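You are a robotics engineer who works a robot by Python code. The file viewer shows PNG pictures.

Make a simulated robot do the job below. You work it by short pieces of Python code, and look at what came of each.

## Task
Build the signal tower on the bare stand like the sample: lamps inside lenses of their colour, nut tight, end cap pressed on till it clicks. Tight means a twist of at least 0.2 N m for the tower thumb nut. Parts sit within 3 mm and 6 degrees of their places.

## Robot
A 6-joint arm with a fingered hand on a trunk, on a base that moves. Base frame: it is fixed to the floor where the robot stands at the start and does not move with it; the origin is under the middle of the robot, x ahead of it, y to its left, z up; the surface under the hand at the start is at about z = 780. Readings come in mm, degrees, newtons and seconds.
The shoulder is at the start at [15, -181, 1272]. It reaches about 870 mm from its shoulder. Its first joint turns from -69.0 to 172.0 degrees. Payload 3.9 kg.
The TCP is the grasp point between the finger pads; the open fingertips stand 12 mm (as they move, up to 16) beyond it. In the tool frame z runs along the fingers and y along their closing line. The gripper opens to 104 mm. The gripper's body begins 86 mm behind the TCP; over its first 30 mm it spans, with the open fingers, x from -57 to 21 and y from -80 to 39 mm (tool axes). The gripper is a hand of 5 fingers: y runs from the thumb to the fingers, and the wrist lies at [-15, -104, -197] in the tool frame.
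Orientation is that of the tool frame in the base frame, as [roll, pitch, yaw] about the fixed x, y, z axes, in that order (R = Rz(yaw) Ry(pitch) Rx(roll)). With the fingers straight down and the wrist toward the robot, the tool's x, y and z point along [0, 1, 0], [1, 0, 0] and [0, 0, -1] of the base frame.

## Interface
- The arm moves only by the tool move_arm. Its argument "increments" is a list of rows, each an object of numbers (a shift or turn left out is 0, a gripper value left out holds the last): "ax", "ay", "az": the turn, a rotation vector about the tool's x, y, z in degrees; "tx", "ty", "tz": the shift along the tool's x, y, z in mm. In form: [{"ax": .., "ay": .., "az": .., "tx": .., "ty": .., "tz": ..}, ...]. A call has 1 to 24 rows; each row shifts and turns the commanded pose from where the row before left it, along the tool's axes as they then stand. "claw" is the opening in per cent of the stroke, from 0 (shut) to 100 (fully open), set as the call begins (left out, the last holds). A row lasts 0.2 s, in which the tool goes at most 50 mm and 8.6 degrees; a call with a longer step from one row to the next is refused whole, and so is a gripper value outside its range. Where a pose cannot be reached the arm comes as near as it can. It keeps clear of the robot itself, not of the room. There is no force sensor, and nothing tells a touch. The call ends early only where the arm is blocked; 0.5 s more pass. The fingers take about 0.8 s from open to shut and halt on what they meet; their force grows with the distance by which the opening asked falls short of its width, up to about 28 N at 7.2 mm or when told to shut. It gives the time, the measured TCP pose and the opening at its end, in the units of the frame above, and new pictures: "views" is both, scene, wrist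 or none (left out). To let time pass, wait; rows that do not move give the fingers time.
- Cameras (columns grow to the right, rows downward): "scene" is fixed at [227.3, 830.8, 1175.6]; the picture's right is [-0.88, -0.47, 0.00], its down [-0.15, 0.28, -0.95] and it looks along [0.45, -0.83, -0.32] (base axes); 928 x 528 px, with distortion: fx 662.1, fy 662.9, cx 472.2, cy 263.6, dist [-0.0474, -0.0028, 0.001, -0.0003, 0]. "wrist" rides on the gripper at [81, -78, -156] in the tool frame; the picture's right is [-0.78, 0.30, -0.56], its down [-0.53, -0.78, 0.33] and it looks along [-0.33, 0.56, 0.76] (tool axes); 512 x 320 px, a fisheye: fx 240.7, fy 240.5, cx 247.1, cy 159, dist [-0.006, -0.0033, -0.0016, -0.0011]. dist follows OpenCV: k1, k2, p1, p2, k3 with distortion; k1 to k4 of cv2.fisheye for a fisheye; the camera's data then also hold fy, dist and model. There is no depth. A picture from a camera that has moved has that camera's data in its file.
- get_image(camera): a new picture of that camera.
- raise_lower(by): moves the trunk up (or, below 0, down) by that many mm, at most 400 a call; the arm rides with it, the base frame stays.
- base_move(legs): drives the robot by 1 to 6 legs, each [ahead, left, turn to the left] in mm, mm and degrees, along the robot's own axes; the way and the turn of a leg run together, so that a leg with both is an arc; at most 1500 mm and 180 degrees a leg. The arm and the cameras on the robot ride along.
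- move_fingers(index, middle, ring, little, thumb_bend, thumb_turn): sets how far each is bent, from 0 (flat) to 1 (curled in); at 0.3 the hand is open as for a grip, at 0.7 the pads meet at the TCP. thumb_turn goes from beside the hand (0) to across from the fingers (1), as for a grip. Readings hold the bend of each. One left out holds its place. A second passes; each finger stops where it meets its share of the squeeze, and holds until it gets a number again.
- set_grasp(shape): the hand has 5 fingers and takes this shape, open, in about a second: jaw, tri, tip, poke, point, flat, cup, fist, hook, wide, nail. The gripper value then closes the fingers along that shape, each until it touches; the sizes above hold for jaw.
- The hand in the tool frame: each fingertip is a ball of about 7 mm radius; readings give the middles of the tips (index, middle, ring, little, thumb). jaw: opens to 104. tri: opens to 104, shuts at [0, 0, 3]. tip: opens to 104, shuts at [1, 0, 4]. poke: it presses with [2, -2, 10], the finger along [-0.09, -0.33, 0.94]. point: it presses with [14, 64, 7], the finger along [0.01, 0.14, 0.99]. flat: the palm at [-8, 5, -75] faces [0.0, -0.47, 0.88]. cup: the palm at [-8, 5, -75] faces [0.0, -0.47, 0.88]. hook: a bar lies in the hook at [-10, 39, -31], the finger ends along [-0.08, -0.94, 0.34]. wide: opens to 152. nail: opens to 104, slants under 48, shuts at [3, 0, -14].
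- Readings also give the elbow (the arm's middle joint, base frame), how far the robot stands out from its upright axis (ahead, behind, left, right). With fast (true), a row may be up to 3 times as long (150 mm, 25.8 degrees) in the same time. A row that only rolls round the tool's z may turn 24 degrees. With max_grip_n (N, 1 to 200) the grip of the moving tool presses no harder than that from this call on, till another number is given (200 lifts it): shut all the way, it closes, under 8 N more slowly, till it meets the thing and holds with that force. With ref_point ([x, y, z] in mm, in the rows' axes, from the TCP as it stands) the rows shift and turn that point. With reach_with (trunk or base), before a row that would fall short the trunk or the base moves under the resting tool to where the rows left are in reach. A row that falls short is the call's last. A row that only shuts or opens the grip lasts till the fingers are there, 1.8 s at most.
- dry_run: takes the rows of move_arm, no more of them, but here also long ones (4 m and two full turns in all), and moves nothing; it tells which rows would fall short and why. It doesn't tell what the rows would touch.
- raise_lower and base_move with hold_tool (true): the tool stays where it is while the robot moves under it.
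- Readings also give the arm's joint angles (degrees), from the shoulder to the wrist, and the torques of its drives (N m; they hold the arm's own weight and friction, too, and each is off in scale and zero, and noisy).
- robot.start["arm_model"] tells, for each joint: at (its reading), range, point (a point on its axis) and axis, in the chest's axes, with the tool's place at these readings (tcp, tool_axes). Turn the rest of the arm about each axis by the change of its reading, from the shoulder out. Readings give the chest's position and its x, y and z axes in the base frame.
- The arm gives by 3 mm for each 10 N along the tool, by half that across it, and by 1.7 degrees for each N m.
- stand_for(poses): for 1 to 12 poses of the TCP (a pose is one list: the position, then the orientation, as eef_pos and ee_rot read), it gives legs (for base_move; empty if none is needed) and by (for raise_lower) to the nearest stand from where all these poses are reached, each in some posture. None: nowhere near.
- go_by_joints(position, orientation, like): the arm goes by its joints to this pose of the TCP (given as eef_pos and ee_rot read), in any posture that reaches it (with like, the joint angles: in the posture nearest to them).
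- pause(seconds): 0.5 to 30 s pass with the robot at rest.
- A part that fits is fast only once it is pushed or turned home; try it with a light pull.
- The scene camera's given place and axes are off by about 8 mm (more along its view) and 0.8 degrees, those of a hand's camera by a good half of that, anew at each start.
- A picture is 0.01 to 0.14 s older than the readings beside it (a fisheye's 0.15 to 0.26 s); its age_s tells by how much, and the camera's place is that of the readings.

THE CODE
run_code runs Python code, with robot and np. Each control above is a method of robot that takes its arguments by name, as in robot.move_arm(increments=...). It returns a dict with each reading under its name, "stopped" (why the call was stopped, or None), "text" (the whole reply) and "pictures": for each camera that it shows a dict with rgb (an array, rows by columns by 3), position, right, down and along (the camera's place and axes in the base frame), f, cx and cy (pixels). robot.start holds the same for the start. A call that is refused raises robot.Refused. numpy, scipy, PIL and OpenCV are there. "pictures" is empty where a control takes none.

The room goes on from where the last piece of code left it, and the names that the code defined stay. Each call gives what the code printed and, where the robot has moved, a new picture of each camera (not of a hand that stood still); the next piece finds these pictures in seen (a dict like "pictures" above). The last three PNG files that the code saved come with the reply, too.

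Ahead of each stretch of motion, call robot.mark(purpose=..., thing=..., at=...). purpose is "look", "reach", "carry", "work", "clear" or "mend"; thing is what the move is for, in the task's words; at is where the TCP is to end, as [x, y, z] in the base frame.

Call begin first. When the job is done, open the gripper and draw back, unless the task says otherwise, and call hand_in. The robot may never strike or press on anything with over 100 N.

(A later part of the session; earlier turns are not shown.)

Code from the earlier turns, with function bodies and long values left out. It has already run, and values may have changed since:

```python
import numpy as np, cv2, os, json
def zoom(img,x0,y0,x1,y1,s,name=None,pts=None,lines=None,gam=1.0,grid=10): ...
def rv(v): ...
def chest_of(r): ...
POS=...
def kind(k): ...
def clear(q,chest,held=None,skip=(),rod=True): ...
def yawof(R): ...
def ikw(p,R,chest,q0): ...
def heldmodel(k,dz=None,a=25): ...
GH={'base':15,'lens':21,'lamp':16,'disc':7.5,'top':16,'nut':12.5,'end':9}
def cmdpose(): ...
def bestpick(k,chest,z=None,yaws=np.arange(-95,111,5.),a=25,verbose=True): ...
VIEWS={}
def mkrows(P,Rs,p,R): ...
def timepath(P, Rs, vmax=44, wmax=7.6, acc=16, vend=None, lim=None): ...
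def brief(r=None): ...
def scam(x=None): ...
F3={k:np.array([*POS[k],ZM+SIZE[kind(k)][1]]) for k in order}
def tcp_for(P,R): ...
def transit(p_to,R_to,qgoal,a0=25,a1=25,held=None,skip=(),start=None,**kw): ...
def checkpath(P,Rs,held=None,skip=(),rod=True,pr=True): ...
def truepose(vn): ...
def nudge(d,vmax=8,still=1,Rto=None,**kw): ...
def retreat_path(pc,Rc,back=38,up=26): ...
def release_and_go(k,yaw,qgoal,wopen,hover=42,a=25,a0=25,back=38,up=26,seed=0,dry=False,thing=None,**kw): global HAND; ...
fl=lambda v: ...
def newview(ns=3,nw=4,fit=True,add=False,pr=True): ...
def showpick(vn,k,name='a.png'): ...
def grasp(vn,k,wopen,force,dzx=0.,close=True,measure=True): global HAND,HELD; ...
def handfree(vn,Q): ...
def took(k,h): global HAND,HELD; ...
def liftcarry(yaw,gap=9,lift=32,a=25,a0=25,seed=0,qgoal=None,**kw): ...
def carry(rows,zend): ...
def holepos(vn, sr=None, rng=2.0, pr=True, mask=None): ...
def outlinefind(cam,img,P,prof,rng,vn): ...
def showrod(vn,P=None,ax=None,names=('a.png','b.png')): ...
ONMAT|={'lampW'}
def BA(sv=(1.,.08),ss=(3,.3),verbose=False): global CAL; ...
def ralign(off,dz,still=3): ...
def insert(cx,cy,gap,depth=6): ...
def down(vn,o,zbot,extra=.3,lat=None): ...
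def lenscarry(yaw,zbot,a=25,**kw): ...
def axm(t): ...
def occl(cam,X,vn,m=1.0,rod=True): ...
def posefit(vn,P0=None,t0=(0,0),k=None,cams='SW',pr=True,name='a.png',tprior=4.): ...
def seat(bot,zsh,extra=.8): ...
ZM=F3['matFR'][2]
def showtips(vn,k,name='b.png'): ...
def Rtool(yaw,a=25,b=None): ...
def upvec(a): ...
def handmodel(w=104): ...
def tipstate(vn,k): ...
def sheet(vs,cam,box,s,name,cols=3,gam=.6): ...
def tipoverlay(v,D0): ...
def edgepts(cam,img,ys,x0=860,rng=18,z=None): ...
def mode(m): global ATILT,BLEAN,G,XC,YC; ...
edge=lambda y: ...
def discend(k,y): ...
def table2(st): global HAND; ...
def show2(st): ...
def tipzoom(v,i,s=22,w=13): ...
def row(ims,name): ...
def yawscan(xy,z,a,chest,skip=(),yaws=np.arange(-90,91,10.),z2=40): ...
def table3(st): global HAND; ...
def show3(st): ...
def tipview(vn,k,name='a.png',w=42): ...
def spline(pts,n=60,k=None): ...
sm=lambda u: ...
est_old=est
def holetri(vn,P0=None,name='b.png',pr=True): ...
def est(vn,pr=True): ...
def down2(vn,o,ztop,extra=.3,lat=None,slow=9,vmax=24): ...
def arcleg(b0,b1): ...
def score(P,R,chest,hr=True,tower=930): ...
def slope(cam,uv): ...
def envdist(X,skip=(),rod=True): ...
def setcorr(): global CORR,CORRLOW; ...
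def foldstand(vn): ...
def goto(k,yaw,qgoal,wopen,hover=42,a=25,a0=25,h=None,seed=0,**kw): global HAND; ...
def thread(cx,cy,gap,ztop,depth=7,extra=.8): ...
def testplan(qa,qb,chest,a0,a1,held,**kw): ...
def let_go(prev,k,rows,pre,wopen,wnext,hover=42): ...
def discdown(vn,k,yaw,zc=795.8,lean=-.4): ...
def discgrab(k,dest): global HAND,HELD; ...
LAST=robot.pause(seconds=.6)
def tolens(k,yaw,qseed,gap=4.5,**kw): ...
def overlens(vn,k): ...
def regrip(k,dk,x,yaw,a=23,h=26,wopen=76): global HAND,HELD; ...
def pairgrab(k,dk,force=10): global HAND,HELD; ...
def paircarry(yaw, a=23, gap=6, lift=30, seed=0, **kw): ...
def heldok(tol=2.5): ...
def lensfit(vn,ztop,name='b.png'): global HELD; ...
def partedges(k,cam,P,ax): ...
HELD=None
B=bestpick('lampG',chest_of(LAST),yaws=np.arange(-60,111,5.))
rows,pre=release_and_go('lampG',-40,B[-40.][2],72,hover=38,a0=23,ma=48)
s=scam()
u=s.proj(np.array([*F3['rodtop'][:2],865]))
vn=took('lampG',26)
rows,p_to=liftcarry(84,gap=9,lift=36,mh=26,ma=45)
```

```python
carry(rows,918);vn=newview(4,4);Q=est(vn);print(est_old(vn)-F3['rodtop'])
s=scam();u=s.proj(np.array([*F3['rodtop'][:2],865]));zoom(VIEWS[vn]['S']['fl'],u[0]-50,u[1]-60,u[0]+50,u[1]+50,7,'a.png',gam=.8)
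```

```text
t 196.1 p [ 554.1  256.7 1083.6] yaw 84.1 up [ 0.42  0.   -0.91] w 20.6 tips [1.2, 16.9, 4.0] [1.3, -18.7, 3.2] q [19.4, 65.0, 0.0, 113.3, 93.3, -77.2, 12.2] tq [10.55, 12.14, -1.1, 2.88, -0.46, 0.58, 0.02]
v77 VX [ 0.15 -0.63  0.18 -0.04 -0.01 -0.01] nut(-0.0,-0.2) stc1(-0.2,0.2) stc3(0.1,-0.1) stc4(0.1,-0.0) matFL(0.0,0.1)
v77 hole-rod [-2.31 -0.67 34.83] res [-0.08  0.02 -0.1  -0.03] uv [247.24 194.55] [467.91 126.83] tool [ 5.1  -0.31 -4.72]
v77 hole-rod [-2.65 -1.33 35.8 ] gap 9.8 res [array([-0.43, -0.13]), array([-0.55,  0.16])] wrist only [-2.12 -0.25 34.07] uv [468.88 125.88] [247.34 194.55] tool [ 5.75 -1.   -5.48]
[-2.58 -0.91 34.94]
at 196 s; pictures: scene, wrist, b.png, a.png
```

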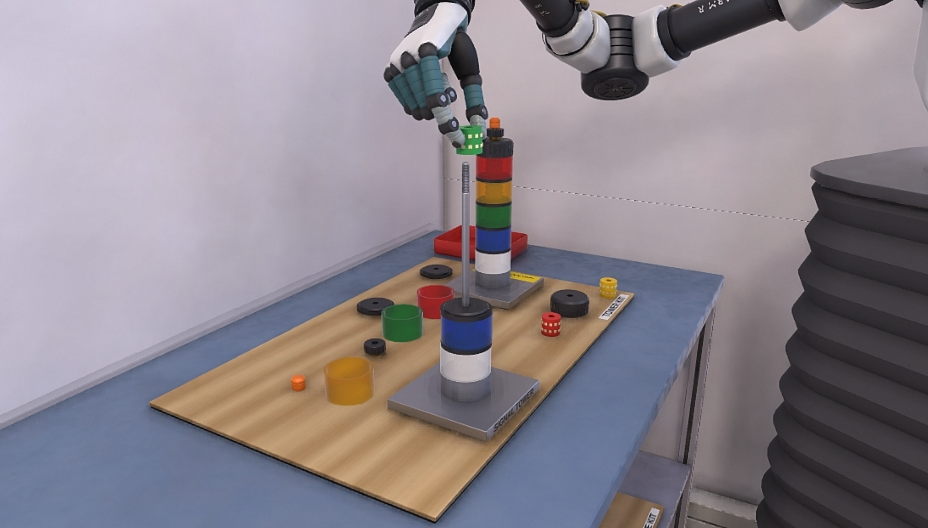

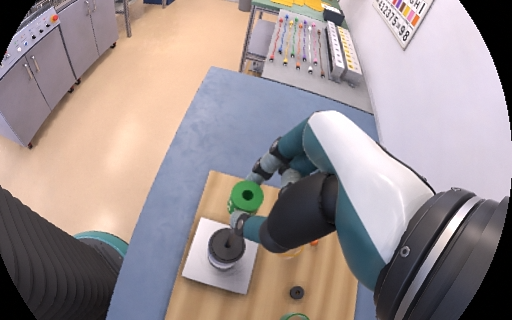

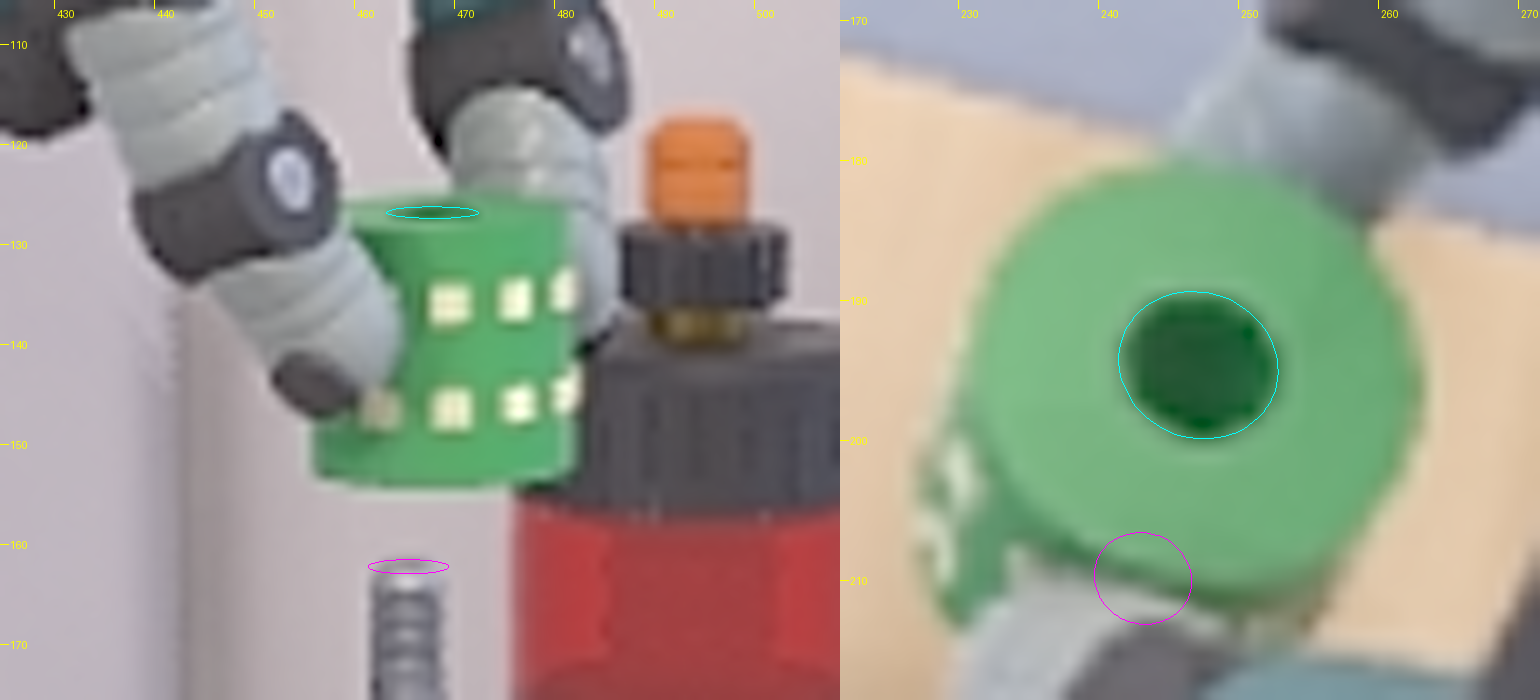

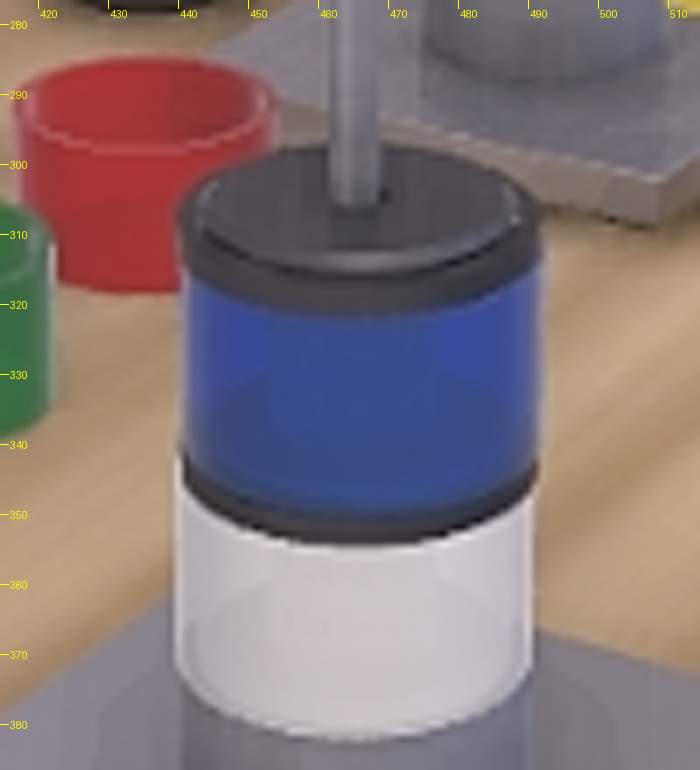

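```python
def ralign2(off,dz,da=0.,db=0.,still=3):
    pc,Rc=cmdpose();Rt=Rc@rv([db,da,0]);top=HELD['top'];d=np.array([-off[0],-off[1],dz])+Rc@top-Rt@top
    cm=nudge(d,still=still,Rto=Rt);vn=newview(4,4);Q=est(vn);o=Q-F3['rodtop'];print('OFFSET',o[:2],'gap %.1f'%(o[2]-HELD['h']),'cmd-true',cm-truepose(vn)[0]);showrod(vn,Q);return vn,o
HELD['top']=np.array([5.,-.3,-4.7])
vn,o=ralign2([-1.9,-.4],-6.3,da=-1.6)
```

```text
v78 VX [-0.26 -0.09 -0.23 -0.01  0.03 -0.03] nut(0.1,-0.3) stc1(-0.1,0.3) stc3(0.1,0.0) stc4(-0.2,0.1) matFL(-0.1,0.0)
v78 hole-rod [-0.38  0.24 28.89] res [ 0.01 -0.    0.01  0.  ] uv [247.26 194.58] [465.61 132.92] tool [ 4.96 -0.21 -4.61]
OFFSET [-0.38  0.24] gap 2.9 cmd-true [0.54 0.51 0.8 ]
at 197 s; pictures: scene, wrist, b.png, a.png
```

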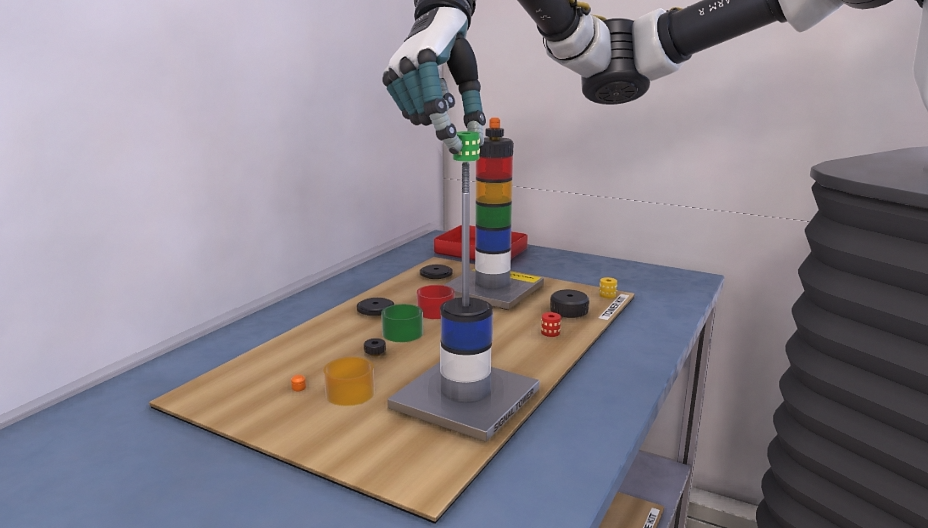

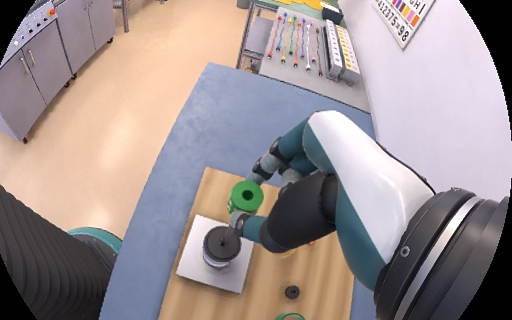

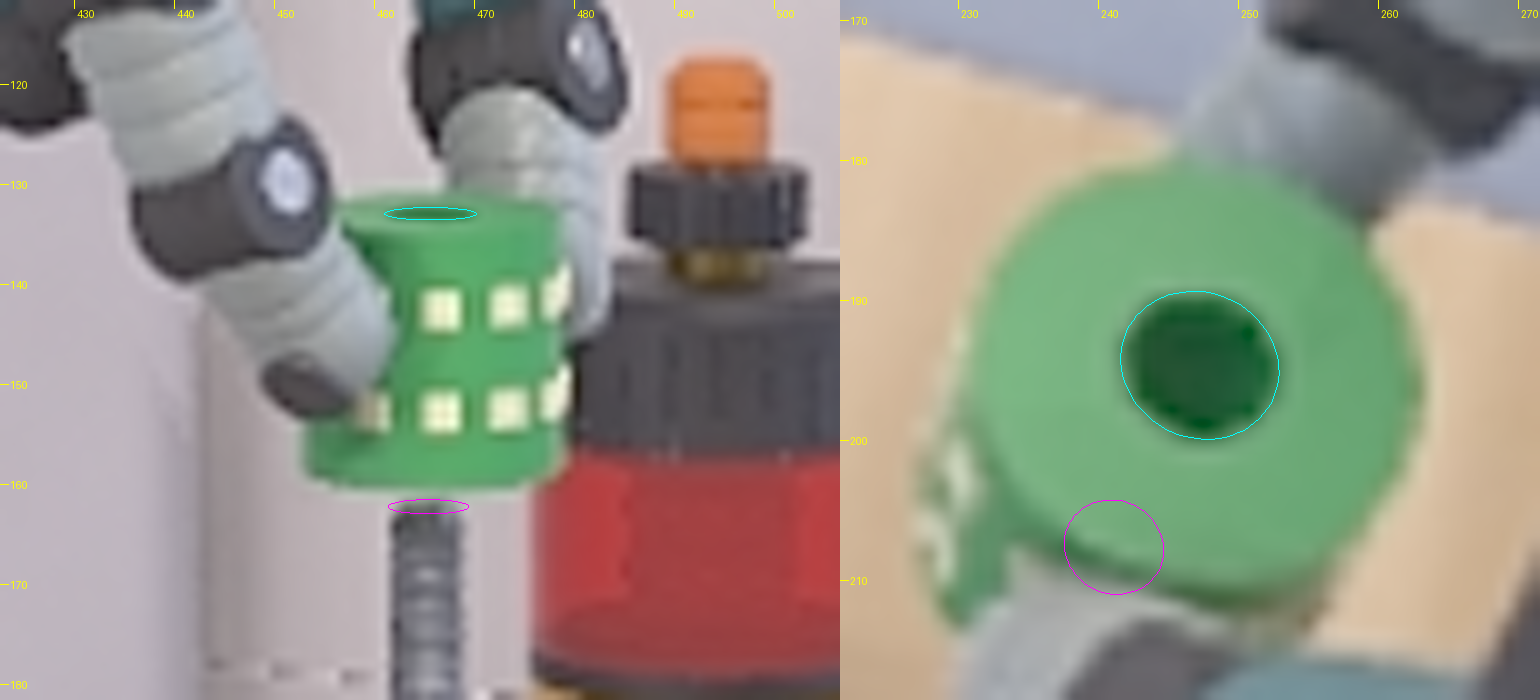

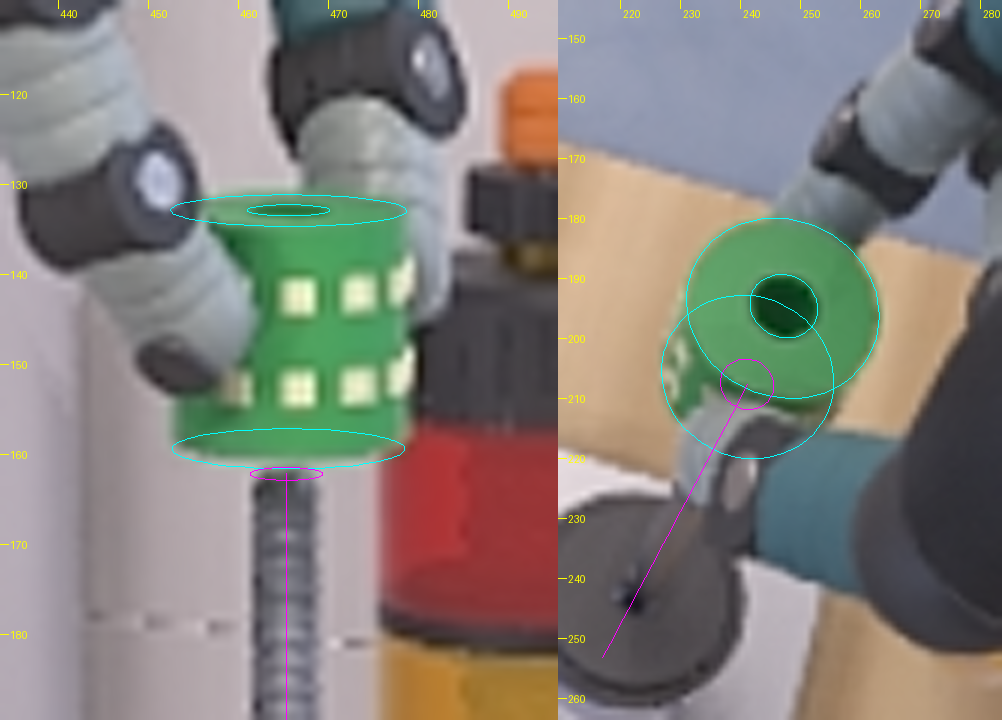

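```python
vn,ok=thread(.1,-.1,3.0,903+25.6)
```

```text
v79 VX [-0.59 -0.37 -0.09 -0.02  0.06 -0.04] nut(0.2,-0.4) stc1(-0.2,0.3) stc3(0.0,0.0) stc4(0.0,0.0) matFL(-0.1,0.2)
v79 hole-rod [ 0.92  0.39 18.27] res [-0.18  0.05 -0.23 -0.07] uv [247.26 194.58] [464.62 143.79] tool [ 4.94 -0.16 -4.29]
OFFSET [0.92 0.39] gap -7.7 hand sank 10.3 cmd-true [-0.84  0.2   1.17]
t 198.7 p [ 557.5  258.3 1067.8] yaw 84.2 up [ 0.4   0.   -0.92] w 20.6 tips [1.2, 16.9, 4.0] [1.3, -18.7, 3.2] q [17.7, 63.8, 0.0, 113.3, 90.5, -76.5, 10.7] tq [9.89, 11.87, -1.05, 3.11, -0.4, 0.61, 0.11]
shift in hand [-0.06  0.14  0.41]
rows 12 ikerr 0.2 {'arm': 65, 'hand': 111, 'own': 197, 'sv': 42, 'jm': 31, 'L': 139, 'turn': 0} max dq [2. 2. 0. 1. 2. 1. 2.]
t 201.8 p [556.5 257.7 921.4] yaw 84.2 up [ 0.4   0.   -0.92] w 20.5 tips [0.2, 17.4, 4.3] [-0.2, -18.9, 3.2] q [7.5, 49.1, 0.0, 105.3, 77.5, -71.9, -2.9] tq [9.19, 11.77, -0.92, 5.0, -0.22, 0.57, 0.07]
v80 VX [-0.45 -0.91  0.11 -0.02  0.03  0.  ] nut(0.0,-0.1) stc1(0.1,0.1) stc4(0.0,-0.2) matFL(0.0,0.2)
top of part by hand [ -0.88   1.05 929.23] should be 928.6 cmd-true [ 0.46 -0.92  0.24] rod [np.float64(0.1), np.float64(-1.25), np.float64(-0.05)]
at 202 s; pictures: scene, wrist, b.png, a.png
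```

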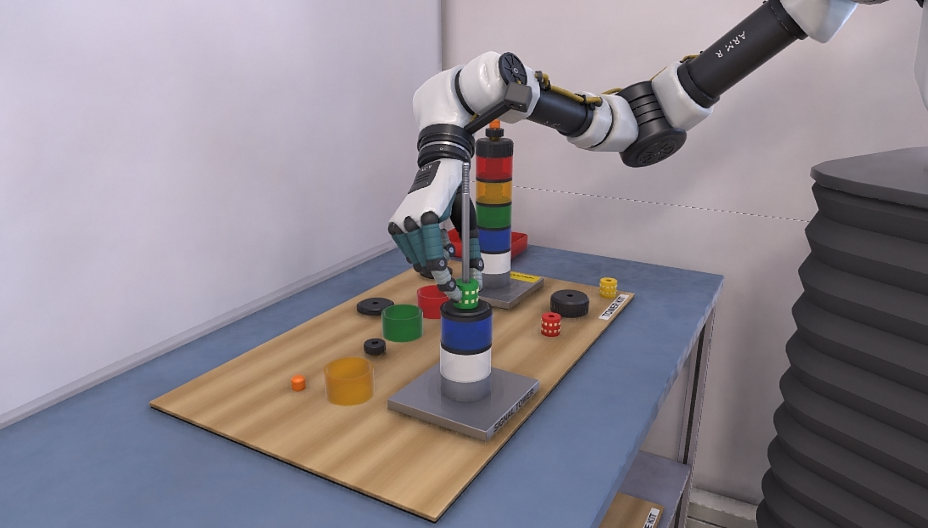

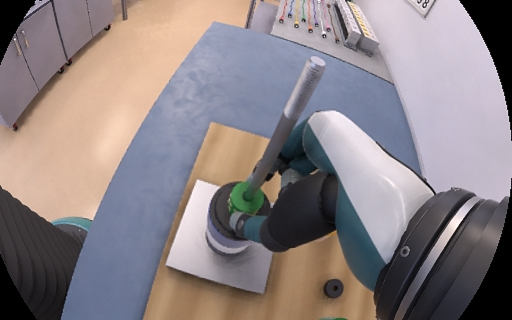

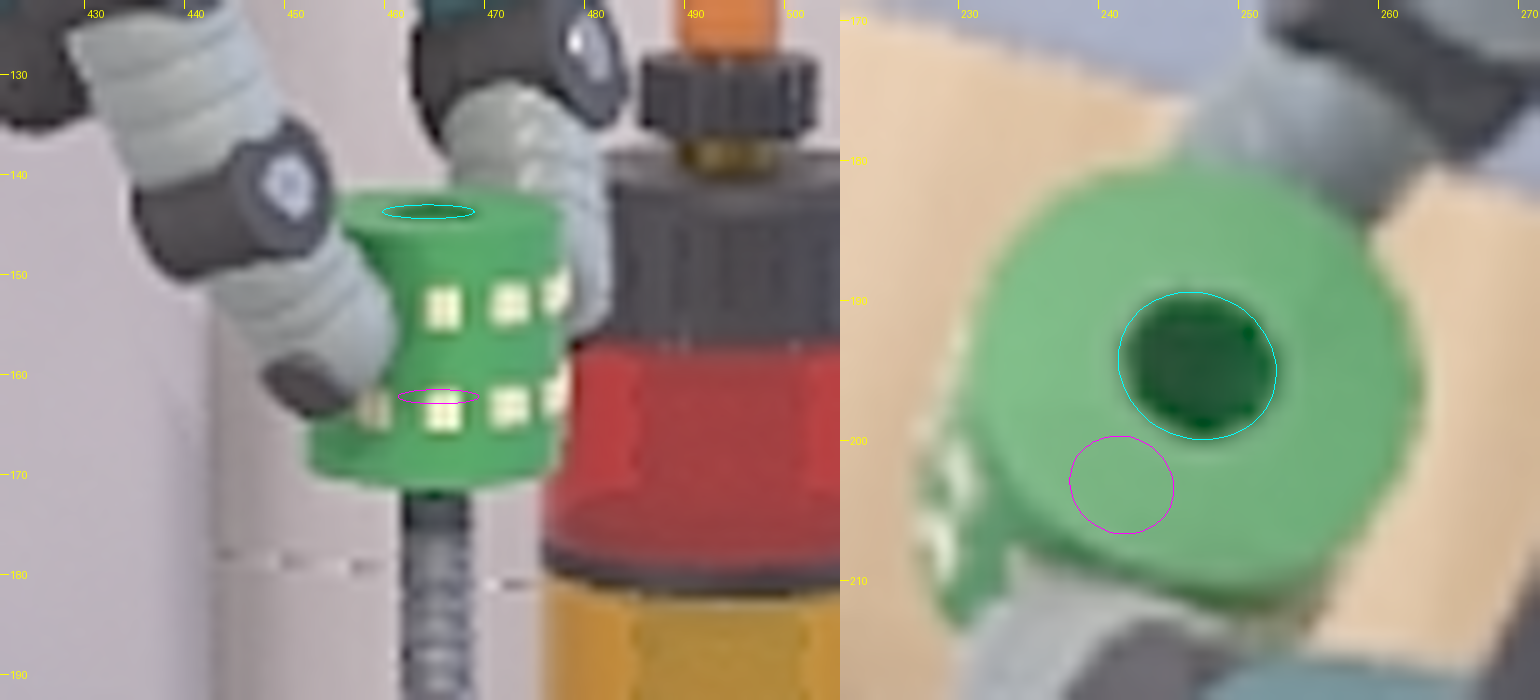

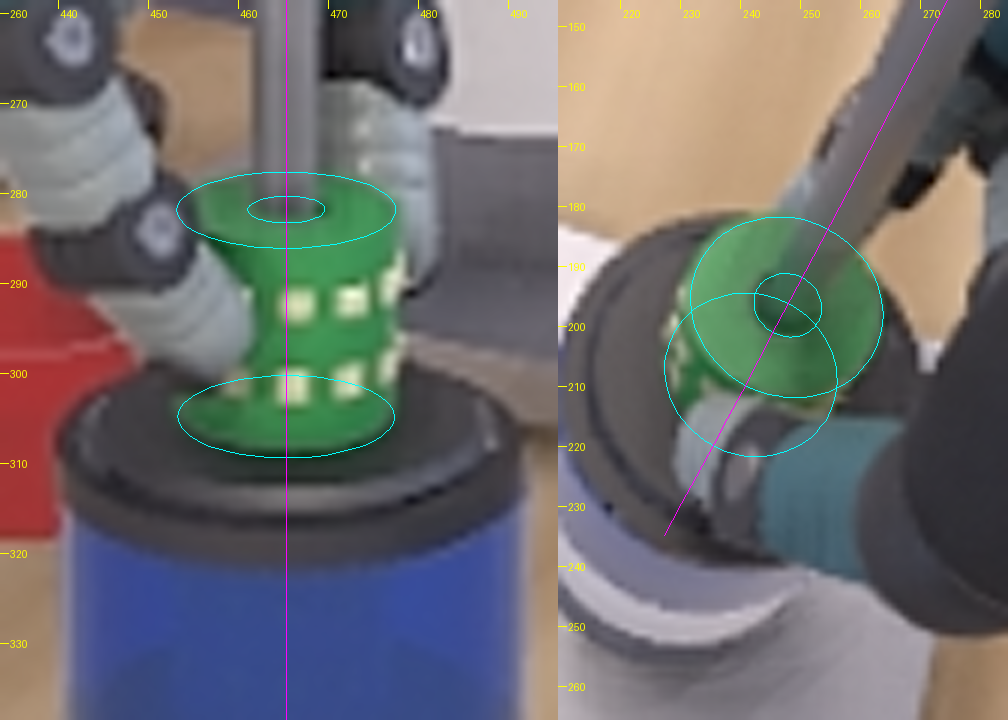

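```python
LAMPTOP=928.8;HELD=None;HAND=handmodel(66);ch=chest_of(LAST)
print('disc4');o4=yawscan(POS['disc4'],ZM+8,0,ch,('disc4',),yaws=np.arange(-100,111,2.5))
HAND=handmodel(56);print('lensG0');oG0=yawscan(POS['lensG'],ZM+38,0,ch,('lensG',),yaws=np.arange(-20,101,10.),z2=20)
HAND=handmodel(76);print('lensG23');oG=yawscan(POS['lensG'],ZM+26,23,ch,('lensG',),yaws=np.arange(-40,101,10.))
```

```text
disc4
-97.5 [ 44.  42.   0.  11.  -2. -85. 123.] {'arm': 15, 'hand': 1, 'own': 208, 'sv': 0, 'jm': 9, 'tall': 33}
-95.0 [ 35.  42.   0.  25.   4. -90. 122.] {'arm': 12, 'hand': 1, 'own': 205, 'sv': 16, 'jm': 13, 'tall': 33}
-92.5 [ 31.  43.   0.  31.   5. -92. 121.] {'arm': 10, 'hand': 1, 'own': 201, 'sv': 22, 'jm': 13, 'tall': 32}
-90.0 [ 28.  43.   0.  35.   7. -92. 120.] {'arm': 8, 'hand': 1, 'own': 198, 'sv': 28, 'jm': 13, 'tall': 32}
-87.5 [ 25.  44.   0.  39.   8. -93. 119.] {'arm': 7, 'hand': 1, 'own': 195, 'sv': 32, 'jm': 14, 'tall': 31}
62.5 [-21.  73.   0.  56. 126. -37. -62.] {'arm': 25, 'hand': 1, 'own': 259, 'sv': 16, 'jm': 8, 'tall': 4}
65.0 [-19.  72.   0.  54. 125. -41. -65.] {'arm': 29, 'hand': 1, 'own': 258, 'sv': 19, 'jm': 14, 'tall': 9}
67.5 [-16.  71.   0.  52. 124. -44. -68.] {'arm': 32, 'hand': 1, 'own': 257, 'sv': 21, 'jm': 18, 'tall': 15}
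70.0 [-12.  70.   0.  50. 122. -48. -71.] {'arm': 35, 'hand': 1, 'own': 256, 'sv': 22, 'jm': 23, 'tall': 20}
72.5 [ -9.  69.   0.  47. 120. -52. -74.] {'arm': 38, 'hand': 1, 'own': 255, 'sv': 24, 'jm': 26, 'tall': 25}
75.0 [ -5.  68.   0.  44. 117. -55. -77.] {'arm': 41, 'hand': 1, 'own': 254, 'sv': 24, 'jm': 30, 'tall': 30}
77.5 [ -1.  67.   0.  40. 114. -59. -80.] {'arm': 44, 'hand': 1, 'own': 253, 'sv': 21, 'jm': 34, 'tall': 34}
80.0 [  4.  65.   0.  36. 111. -63. -84.] {'arm': 45, 'hand': 1, 'own': 251, 'sv': 17, 'jm': 34, 'tall': 39}
82.5 [ 12.  64.   0.  30. 106. -68. -88.] {'arm': 42, 'hand': 1, 'own': 249, 'sv': 10, 'jm': 28, 'tall': 44}
lensG0
-20.0 [ 12.  28.   0.  84.  -9. -88.  78.] {'arm': 13, 'hand': 31, 'own': 125, 'sv': 87, 'jm': 24, 'tall': 86}
-10.0 [  8.  31.   0.  88.  -4. -83.  72.] {'arm': 30, 'hand': 31, 'own': 131, 'sv': 84, 'jm': 29, 'tall': 69}
0.0 [  4.  34.   0.  91.   1. -77.  65.] {'arm': 50, 'hand': 31, 'own': 140, 'sv': 80, 'jm': 35, 'tall': 57}
10.0 [  1.  37.   0.  93.   7. -71.  58.] {'arm': 69, 'hand': 31, 'own': 152, 'sv': 76, 'jm': 41, 'tall': 52}
20.0 [ -2.  41.   0.  95.  13. -65.  51.] {'arm': 88, 'hand': 31, 'own': 165, 'sv': 72, 'jm': 46, 'tall': 56}
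30.0 [ -5.  45.   0.  95.  21. -59.  43.] {'arm': 78, 'hand': 31, 'own': 179, 'sv': 67, 'jm': 45, 'tall': 68}
40.0 [ -7.  49.   0.  95.  29. -53.  33.] {'arm': 61, 'hand': 31, 'own': 192, 'sv': 63, 'jm': 46, 'tall': 84}
50.0 [ -8.  52.   0.  95.  39. -49.  21.] {'arm': 47, 'hand': 30, 'own': 204, 'sv': 59, 'jm': 47, 'tall': 80}
60.0 [ -8.  55.   0.  93.  51. -46.   6.] {'arm': 37, 'hand': 25, 'own': 213, 'sv': 55, 'jm': 48, 'tall': 75}
70.0 [ -6.  57.   0.  90.  63. -47. -11.] {'arm': 31, 'hand': 21, 'own': 219, 'sv': 54, 'jm': 51, 'tall': 74}
80.0 [ -2.  57.   0.  86.  74. -51. -28.] {'arm': 32, 'hand': 18, 'own': 222, 'sv': 54, 'jm': 55, 'tall': 76}
90.0 [  3.  56.   0.  81.  81. -58. -44.] {'arm': 29, 'hand': 17, 'own': 220, 'sv': 54, 'jm': 57, 'tall': 81}
100.0 [  9.  54.   0.  75.  84. -66. -57.] {'arm': 26, 'hand': 18, 'own': 216, 'sv': 53, 'jm': 49, 'tall': 65}
lensG23
-40.0 [  2.  27.   0.  89. -14. -80. 113.] {'arm': 38, 'hand': 9, 'own': 115, 'sv': 85, 'jm': 29, 'tall': 89}
-30.0 [ -2.  31.   0.  92.  -9. -73. 108.] {'arm': 60, 'hand': 10, 'own': 128, 'sv': 80, 'jm': 36, 'tall': 87}
-20.0 [ -6.  36.   0.  94.  -3. -65. 102.] {'arm': 82, 'hand': 11, 'own': 144, 'sv': 74, 'jm': 43, 'tall': 88}
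-10.0 [-10.  40.   0.  95.   3. -57.  96.] {'arm': 85, 'hand': 12, 'own': 161, 'sv': 68, 'jm': 42, 'tall': 87}
0.0 [-13.  45.   0.  95.  11. -49.  89.] {'arm': 61, 'hand': 13, 'own': 178, 'sv': 60, 'jm': 42, 'tall': 75}
10.0 [-15.  49.   0.  94.  20. -41.  78.] {'arm': 37, 'hand': 17, 'own': 193, 'sv': 51, 'jm': 44, 'tall': 60}
20.0 [-15.  53.   0.  93.  33. -35.  64.] {'arm': 17, 'hand': 19, 'own': 206, 'sv': 43, 'jm': 45, 'tall': 49}
80.0 [ 24.  49.   0.  50.  87. -76. -47.] {'arm': 8, 'hand': 8, 'own': 212, 'sv': 35, 'jm': 39, 'tall': 76}
90.0 [ 46.  44.   0.  22.  73. -86. -68.] {'arm': 26, 'hand': 5, 'own': 222, 'sv': 0, 'jm': 20, 'tall': 75}
at 202 s; pictures: none, as the robot has not moved
```

```python
rows,pre=release_and_go('disc4',74,o4[75.][0],66,hover=30,a=0,a0=23.4,ma=45,tries=9);rows+=[{},{}];print(len(rows),robot.dry_run(increments=rows[:24])['text'][:200])
HAND=handmodel(52);qa=ikw(tcp_for([*POS['disc4'],ZM+48],Rtool(74,0)),Rtool(74,0),ch,o4[75.][0])[0][0];qb=ikw(tcp_for([*POS['lensG'],ZM+62],Rtool(20,0)),Rtool(20,0),ch,oG0[20.][0])[0][0]
ONMAT.discard('disc4');testplan(qa,qb,ch,0,0,heldmodel('disc4',8,0),ma=45);ONMAT.add('disc4')
```

```text
transit {'arm': 54, 'hand': 20, 'own': 212, 'sv': 23, 'jm': 34, 'L': 444, 'turn': 30} 10112
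rows 15 ikerr 0.2 {'arm': 54, 'hand': 19, 'own': 202, 'sv': 23, 'jm': 34, 'L': 477, 'turn': 30} max dq [8. 4. 0. 6. 7. 8. 9.]
rows 12 ikerr 0.2 {'arm': 54, 'hand': 20, 'own': 229, 'sv': 23, 'jm': 34, 'L': 398, 'turn': 27} max dq [8. 4. 0. 6. 7. 8. 9.]
[[565.0, 257.0, 930.0, 84.0], [603.0, 247.0, 949.0, 85.0], [660.0, 194.0, 946.0, 89.0], [717.0, 131.0, 943.0, 93.0], [765.0, 60.0, 935.0, 94.0], [793.0, -12.0, 901.0, 91.0], [800.0, -63.0, 847.0, 80.0], [802.0, -79.0, 829.0, 74.0]]
18 every row is in reach
fingertips at the last pose, as now bent (base frame): [[807.0, -63.0, 825.0], [809.0, -83.0, 888.0], [825.0, -91.0, 894.0], [836.0, -94.0, 900.0], [797.0, -97.0, 826.0]]
{'arm': 44, 'hand': 18, 'own': 177, 'sv': 22, 'jm': 29, 'L': 378, 'turn': 54} 12089 [[800.0, -79.0, 842.0, 74.0], [844.0, -35.0, 892.0, 69.0], [854.0, 26.0, 915.0, 62.0], [840.0, 75.0, 930.0, 54.0], [814.0, 110.0, 933.0, 46.0], [781.0, 131.0, 913.0, 37.0], [743.0, 142.0, 880.0, 27.0]]
at 202 s; pictures: scene, wrist
```

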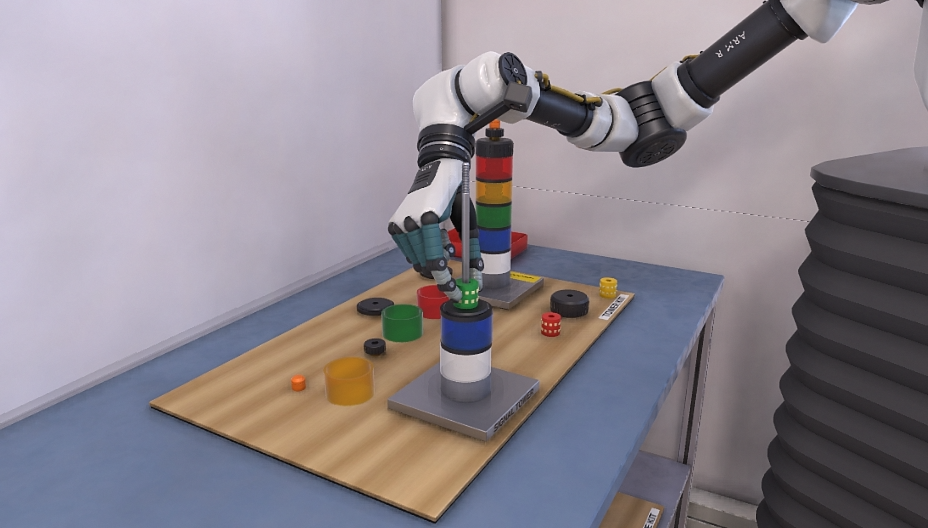

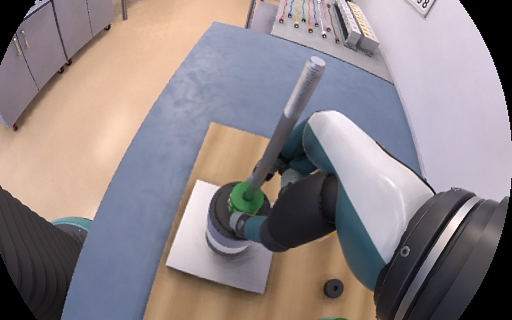

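```python
def release_and_go(k,yaw,qgoal,wopen,hover=42,a=25,a0=25,back=38,up=26,seed=0,vmax=44,h=None,**kw):
    global HAND
    HAND=handmodel(wopen);pc,Rc=cmdpose();P1,R1=retreat_path(pc,Rc,back,up);Rg=Rtool(yaw,a);h=GH[kind(k)] if h is None else h
    pre=tcp_for([*POS[k],ZM+h+hover],Rg)
    P2,R2=transit(pre,Rg,qgoal,a0,a,start=(P1[-1],Rc),seed=seed,**kw)
    lim=np.r_[np.full(len(P1),24.),np.full(len(P2)-1,99.)]
    P,Rs=timepath(np.vstack([P1,P2[1:]]),np.concatenate([R1,R2[1:]]),lim=lim,acc=13,vmax=vmax);Q=checkpath(P,Rs)
    tp,tR,da,dh,ds,sv=clear(Q,chest_of(LAST));print('per row arm',da.min(1).round(),'hand',dh.min(1).round(),dh.argmin(1));print(np.c_[P,yawof(Rs)][::2].round().tolist())
    return mkrows(P,Rs,pc,Rc)+[{}],pre
rows,pre=release_and_go('disc4',75,o4[75.][0],66,hover=30,a=0,a0=23.4,ma=50,mh=36,tries=9,vmax=36);rows+=[{},{}];print(len(rows))
```

```text
transit {'arm': 55, 'hand': 21, 'own': 212, 'sv': 23, 'jm': 29, 'L': 443, 'turn': 51} 12380
rows 17 ikerr 0.2 {'arm': 55, 'hand': 20, 'own': 202, 'sv': 23, 'jm': 29, 'L': 475, 'turn': 51} max dq [6. 4. 0. 5. 5. 8. 9.]
per row arm [72. 87. 78. 68. 64. 64. 67. 71. 75. 78. 77. 71. 63. 57. 56. 56. 55.] hand [ 20.  30.  41.  55.  75. 101.  94.  69.  50.  39.  33.  33.  34.  34.  30.  23.  22.] [ 1 39 23 23 23 23 15 15 15 15 15 15 15 15 39 39 39]
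[[565.0, 256.0, 931.0, 84.0], [604.0, 244.0, 949.0, 85.0], [651.0, 191.0, 950.0, 93.0], [695.0, 134.0, 950.0, 99.0], [732.0, 72.0, 947.0, 104.0], [760.0, 9.0, 929.0, 105.0], [774.0, -41.0, 879.0, 97.0], [791.0, -69.0, 839.0, 83.0], [802.0, -79.0, 829.0, 75.0]]
20
at 202 s; pictures: scene, wrist
```

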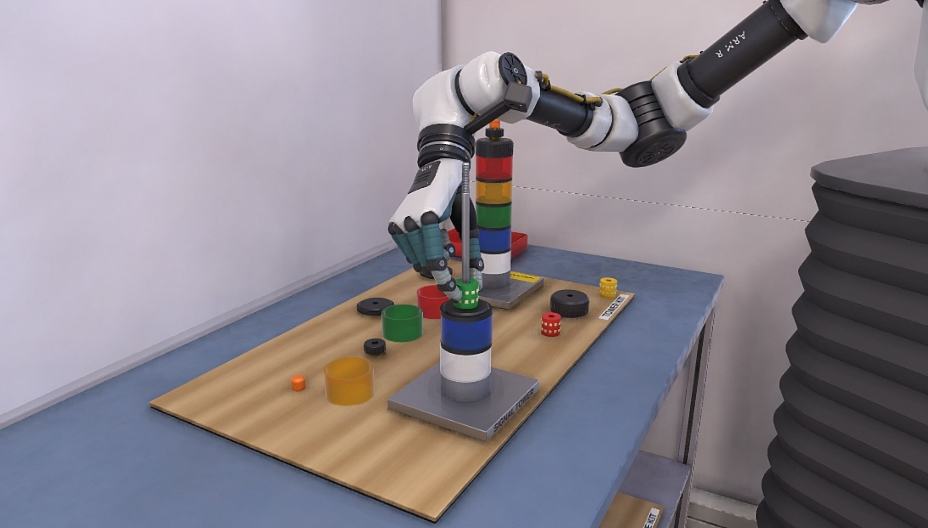

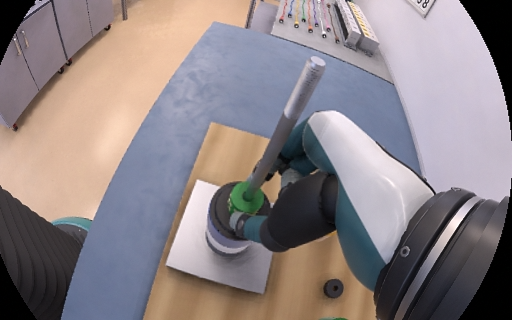

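```python
let_go('lampG','disc4',rows,pre,46,66,30);brief();vn=newview(4,4);showpick(vn,'disc4')
```

```text
t 208.3 p [800.3 -77.5 828.5] yaw 75.0 up [-0. -0. -1.] w 63.6 tips [0.4, 40.6, 3.4] [-0.7, -40.4, 3.0] q [-19.4, 76.7, 0.0, 52.9, 131.9, -48.8, -75.5] tq [3.53, 19.13, -0.9, -0.04, -0.18, 0.12, 0.11]
v81 VX [-1.09  0.53 -1.21  0.02  0.04  0.01] disc2(-0.1,-0.0) disc4(0.2,-0.0) matBR(-0.0,0.2)
at 208 s; pictures: scene, wrist, a.png
```

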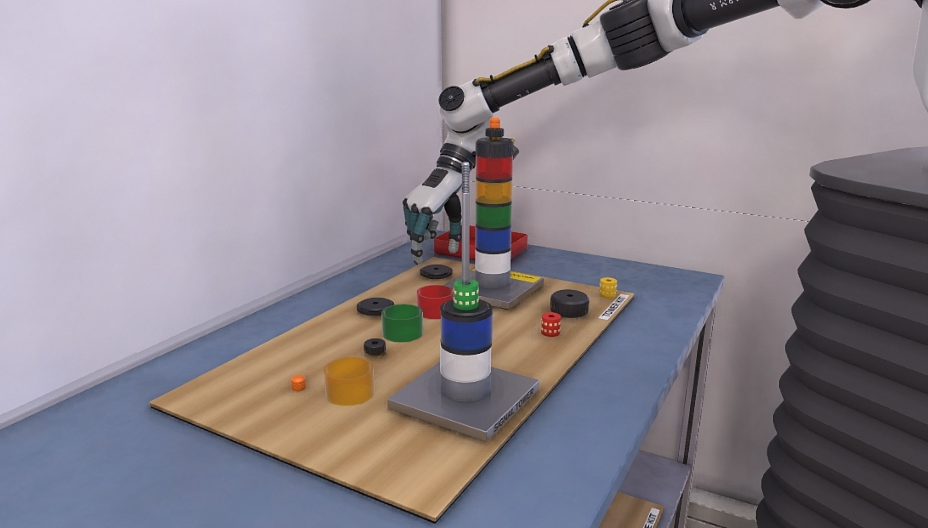

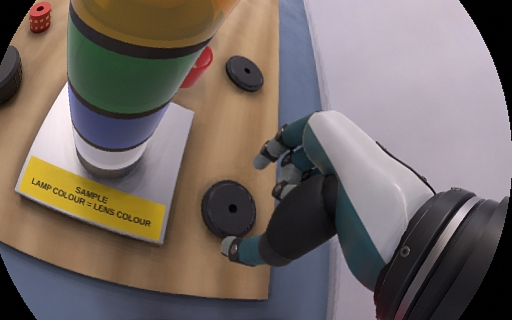

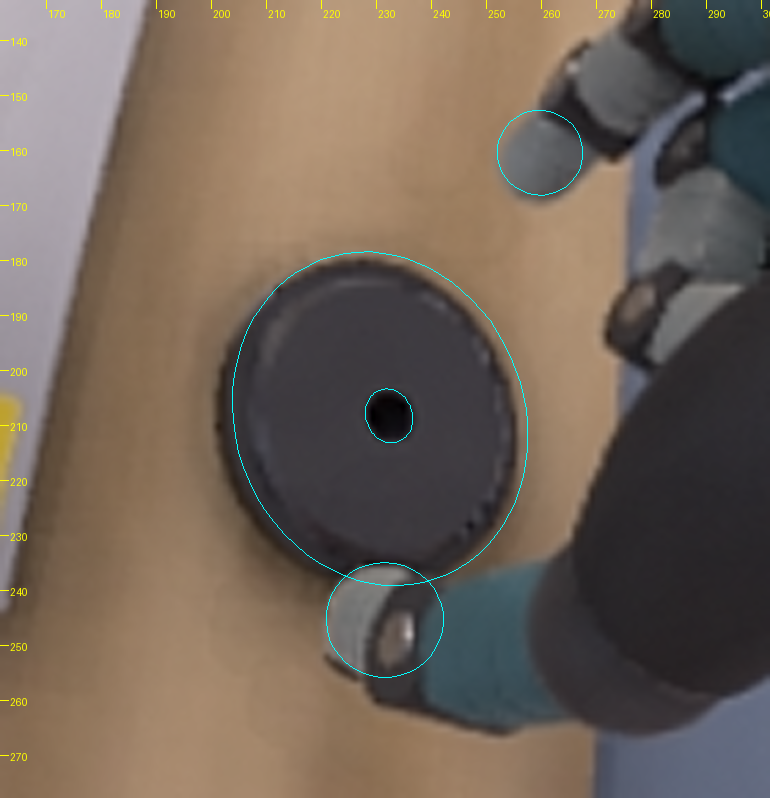

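```python
print(truepose(vn)[0]-cmdpose()[0]);vn=discdown(vn,'disc4',75,zc=798.4,lean=-.5)
```

```text
[-2.34  0.97 -0.44]
seen-fit [0.15 0.04 0.  ]
down [  2.54  -1.56 -30.48]
rows 5 ikerr 0.2 {'arm': 45, 'hand': 0, 'own': 253, 'sv': 23, 'jm': 37, 'L': 24, 'turn': 0} max dq [6. 3. 0. 4. 5. 3. 1.]
t 210.2 p [802.7 -80.2 798.8] yaw 75.1 up [-0.    0.01 -1.  ] w 68.4 tips [0.4, 40.6, 3.4] [-0.7, -40.4, 3.0] q [-3.9, 67.8, 0.0, 42.7, 117.1, -56.0, -78.0] tq [3.44, 17.07, -0.86, 0.82, -0.24, 0.07, 0.01]
torque change [-0.09 -2.06  0.04  0.86 -0.06 -0.05 -0.1 ]
v82 VX [-0.52  1.84 -0.42  0.05  0.03  0.01] disc2(-0.1,0.0) matBR(0.2,0.2)
tips h [9.3 9.1] G h 8.7 true-cmd [-1.03  2.14  1.7 ] up [-0.    0.01 -1.  ]
disc in tool [ 1.71 -2.24  0.11]
at 210 s; pictures: scene, wrist, a.png
```

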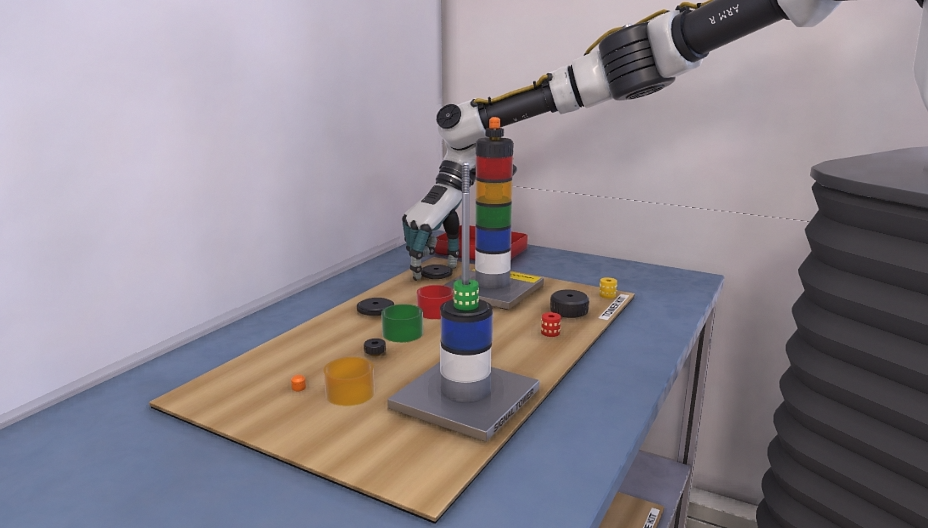

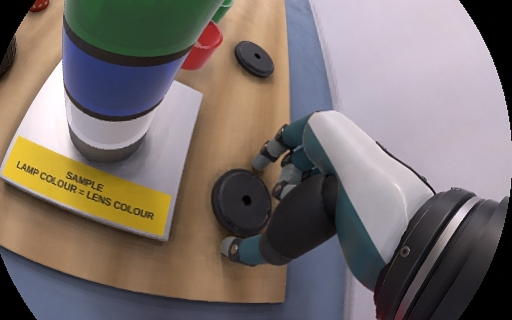

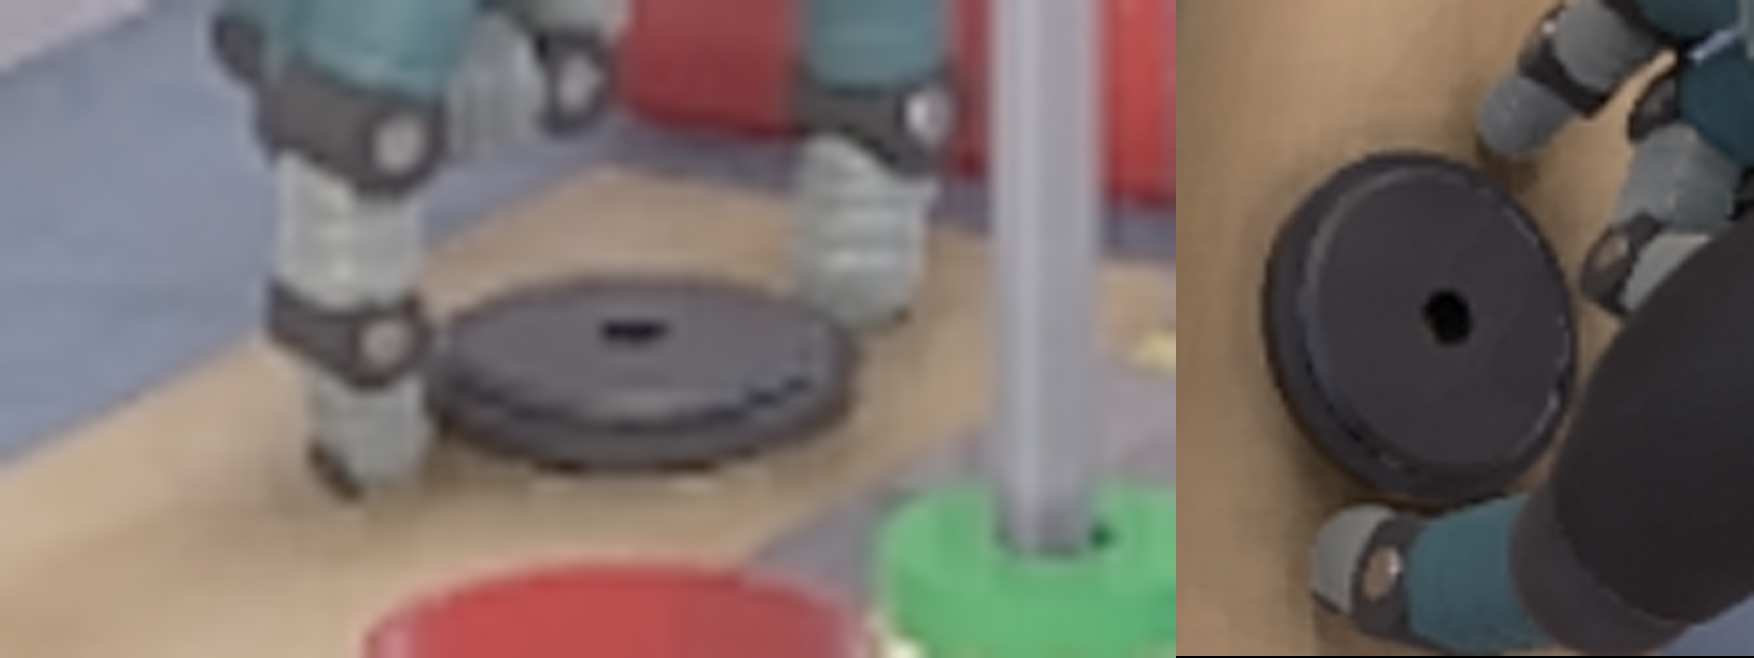

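```python
vn=discgrab('disc4','lensG')
```

```text
t 212.3 p [802.5 -80.2 798.8] yaw 75.1 up [ 0.    0.01 -1.  ] w 51.3 tips [-0.6, 25.6, 3.7] [-0.7, -40.4, 3.0] q [-3.7, 67.7, 0.0, 42.5, 117.2, -56.1, -78.2] tq [3.46, 17.11, -0.7, 1.14, -0.23, 0.15, 0.03]
v83 VX [-0.06  0.94  0.58  0.04 -0.01  0.02] disc2(-0.0,0.1) matBR(-0.0,0.1)
{'k': 'disc4', 'top': array([ 2.03, -7.72,  0.02]), 'h': 11.5, 'uv': array([244.08, 205.71])}
t 213.5 p [804.1 -79.4 826.9] yaw 75.2 up [-0.    0.01 -1.  ] w 50.7 tips [-0.6, 25.6, 3.7] [-0.7, -40.4, 3.0] q [-14.8, 74.4, 0.0, 49.8, 128.4, -51.5, -76.3] tq [3.5, 20.05, -0.78, 0.17, 0.03, 0.14, 0.08]
v84 VX [-0.26  0.94 -4.12  0.    0.03  0.02] disc2(0.0,-0.1) matBR(0.1,0.3)
tips h [31.4 31.5] G h 31.2 true-cmd [-0.18  1.03 -4.84] up [-0.    0.01 -1.  ]
in hand [0.25 0.35] 11.488200400185201 50.7
at 214 s; pictures: scene, wrist, a.png
```

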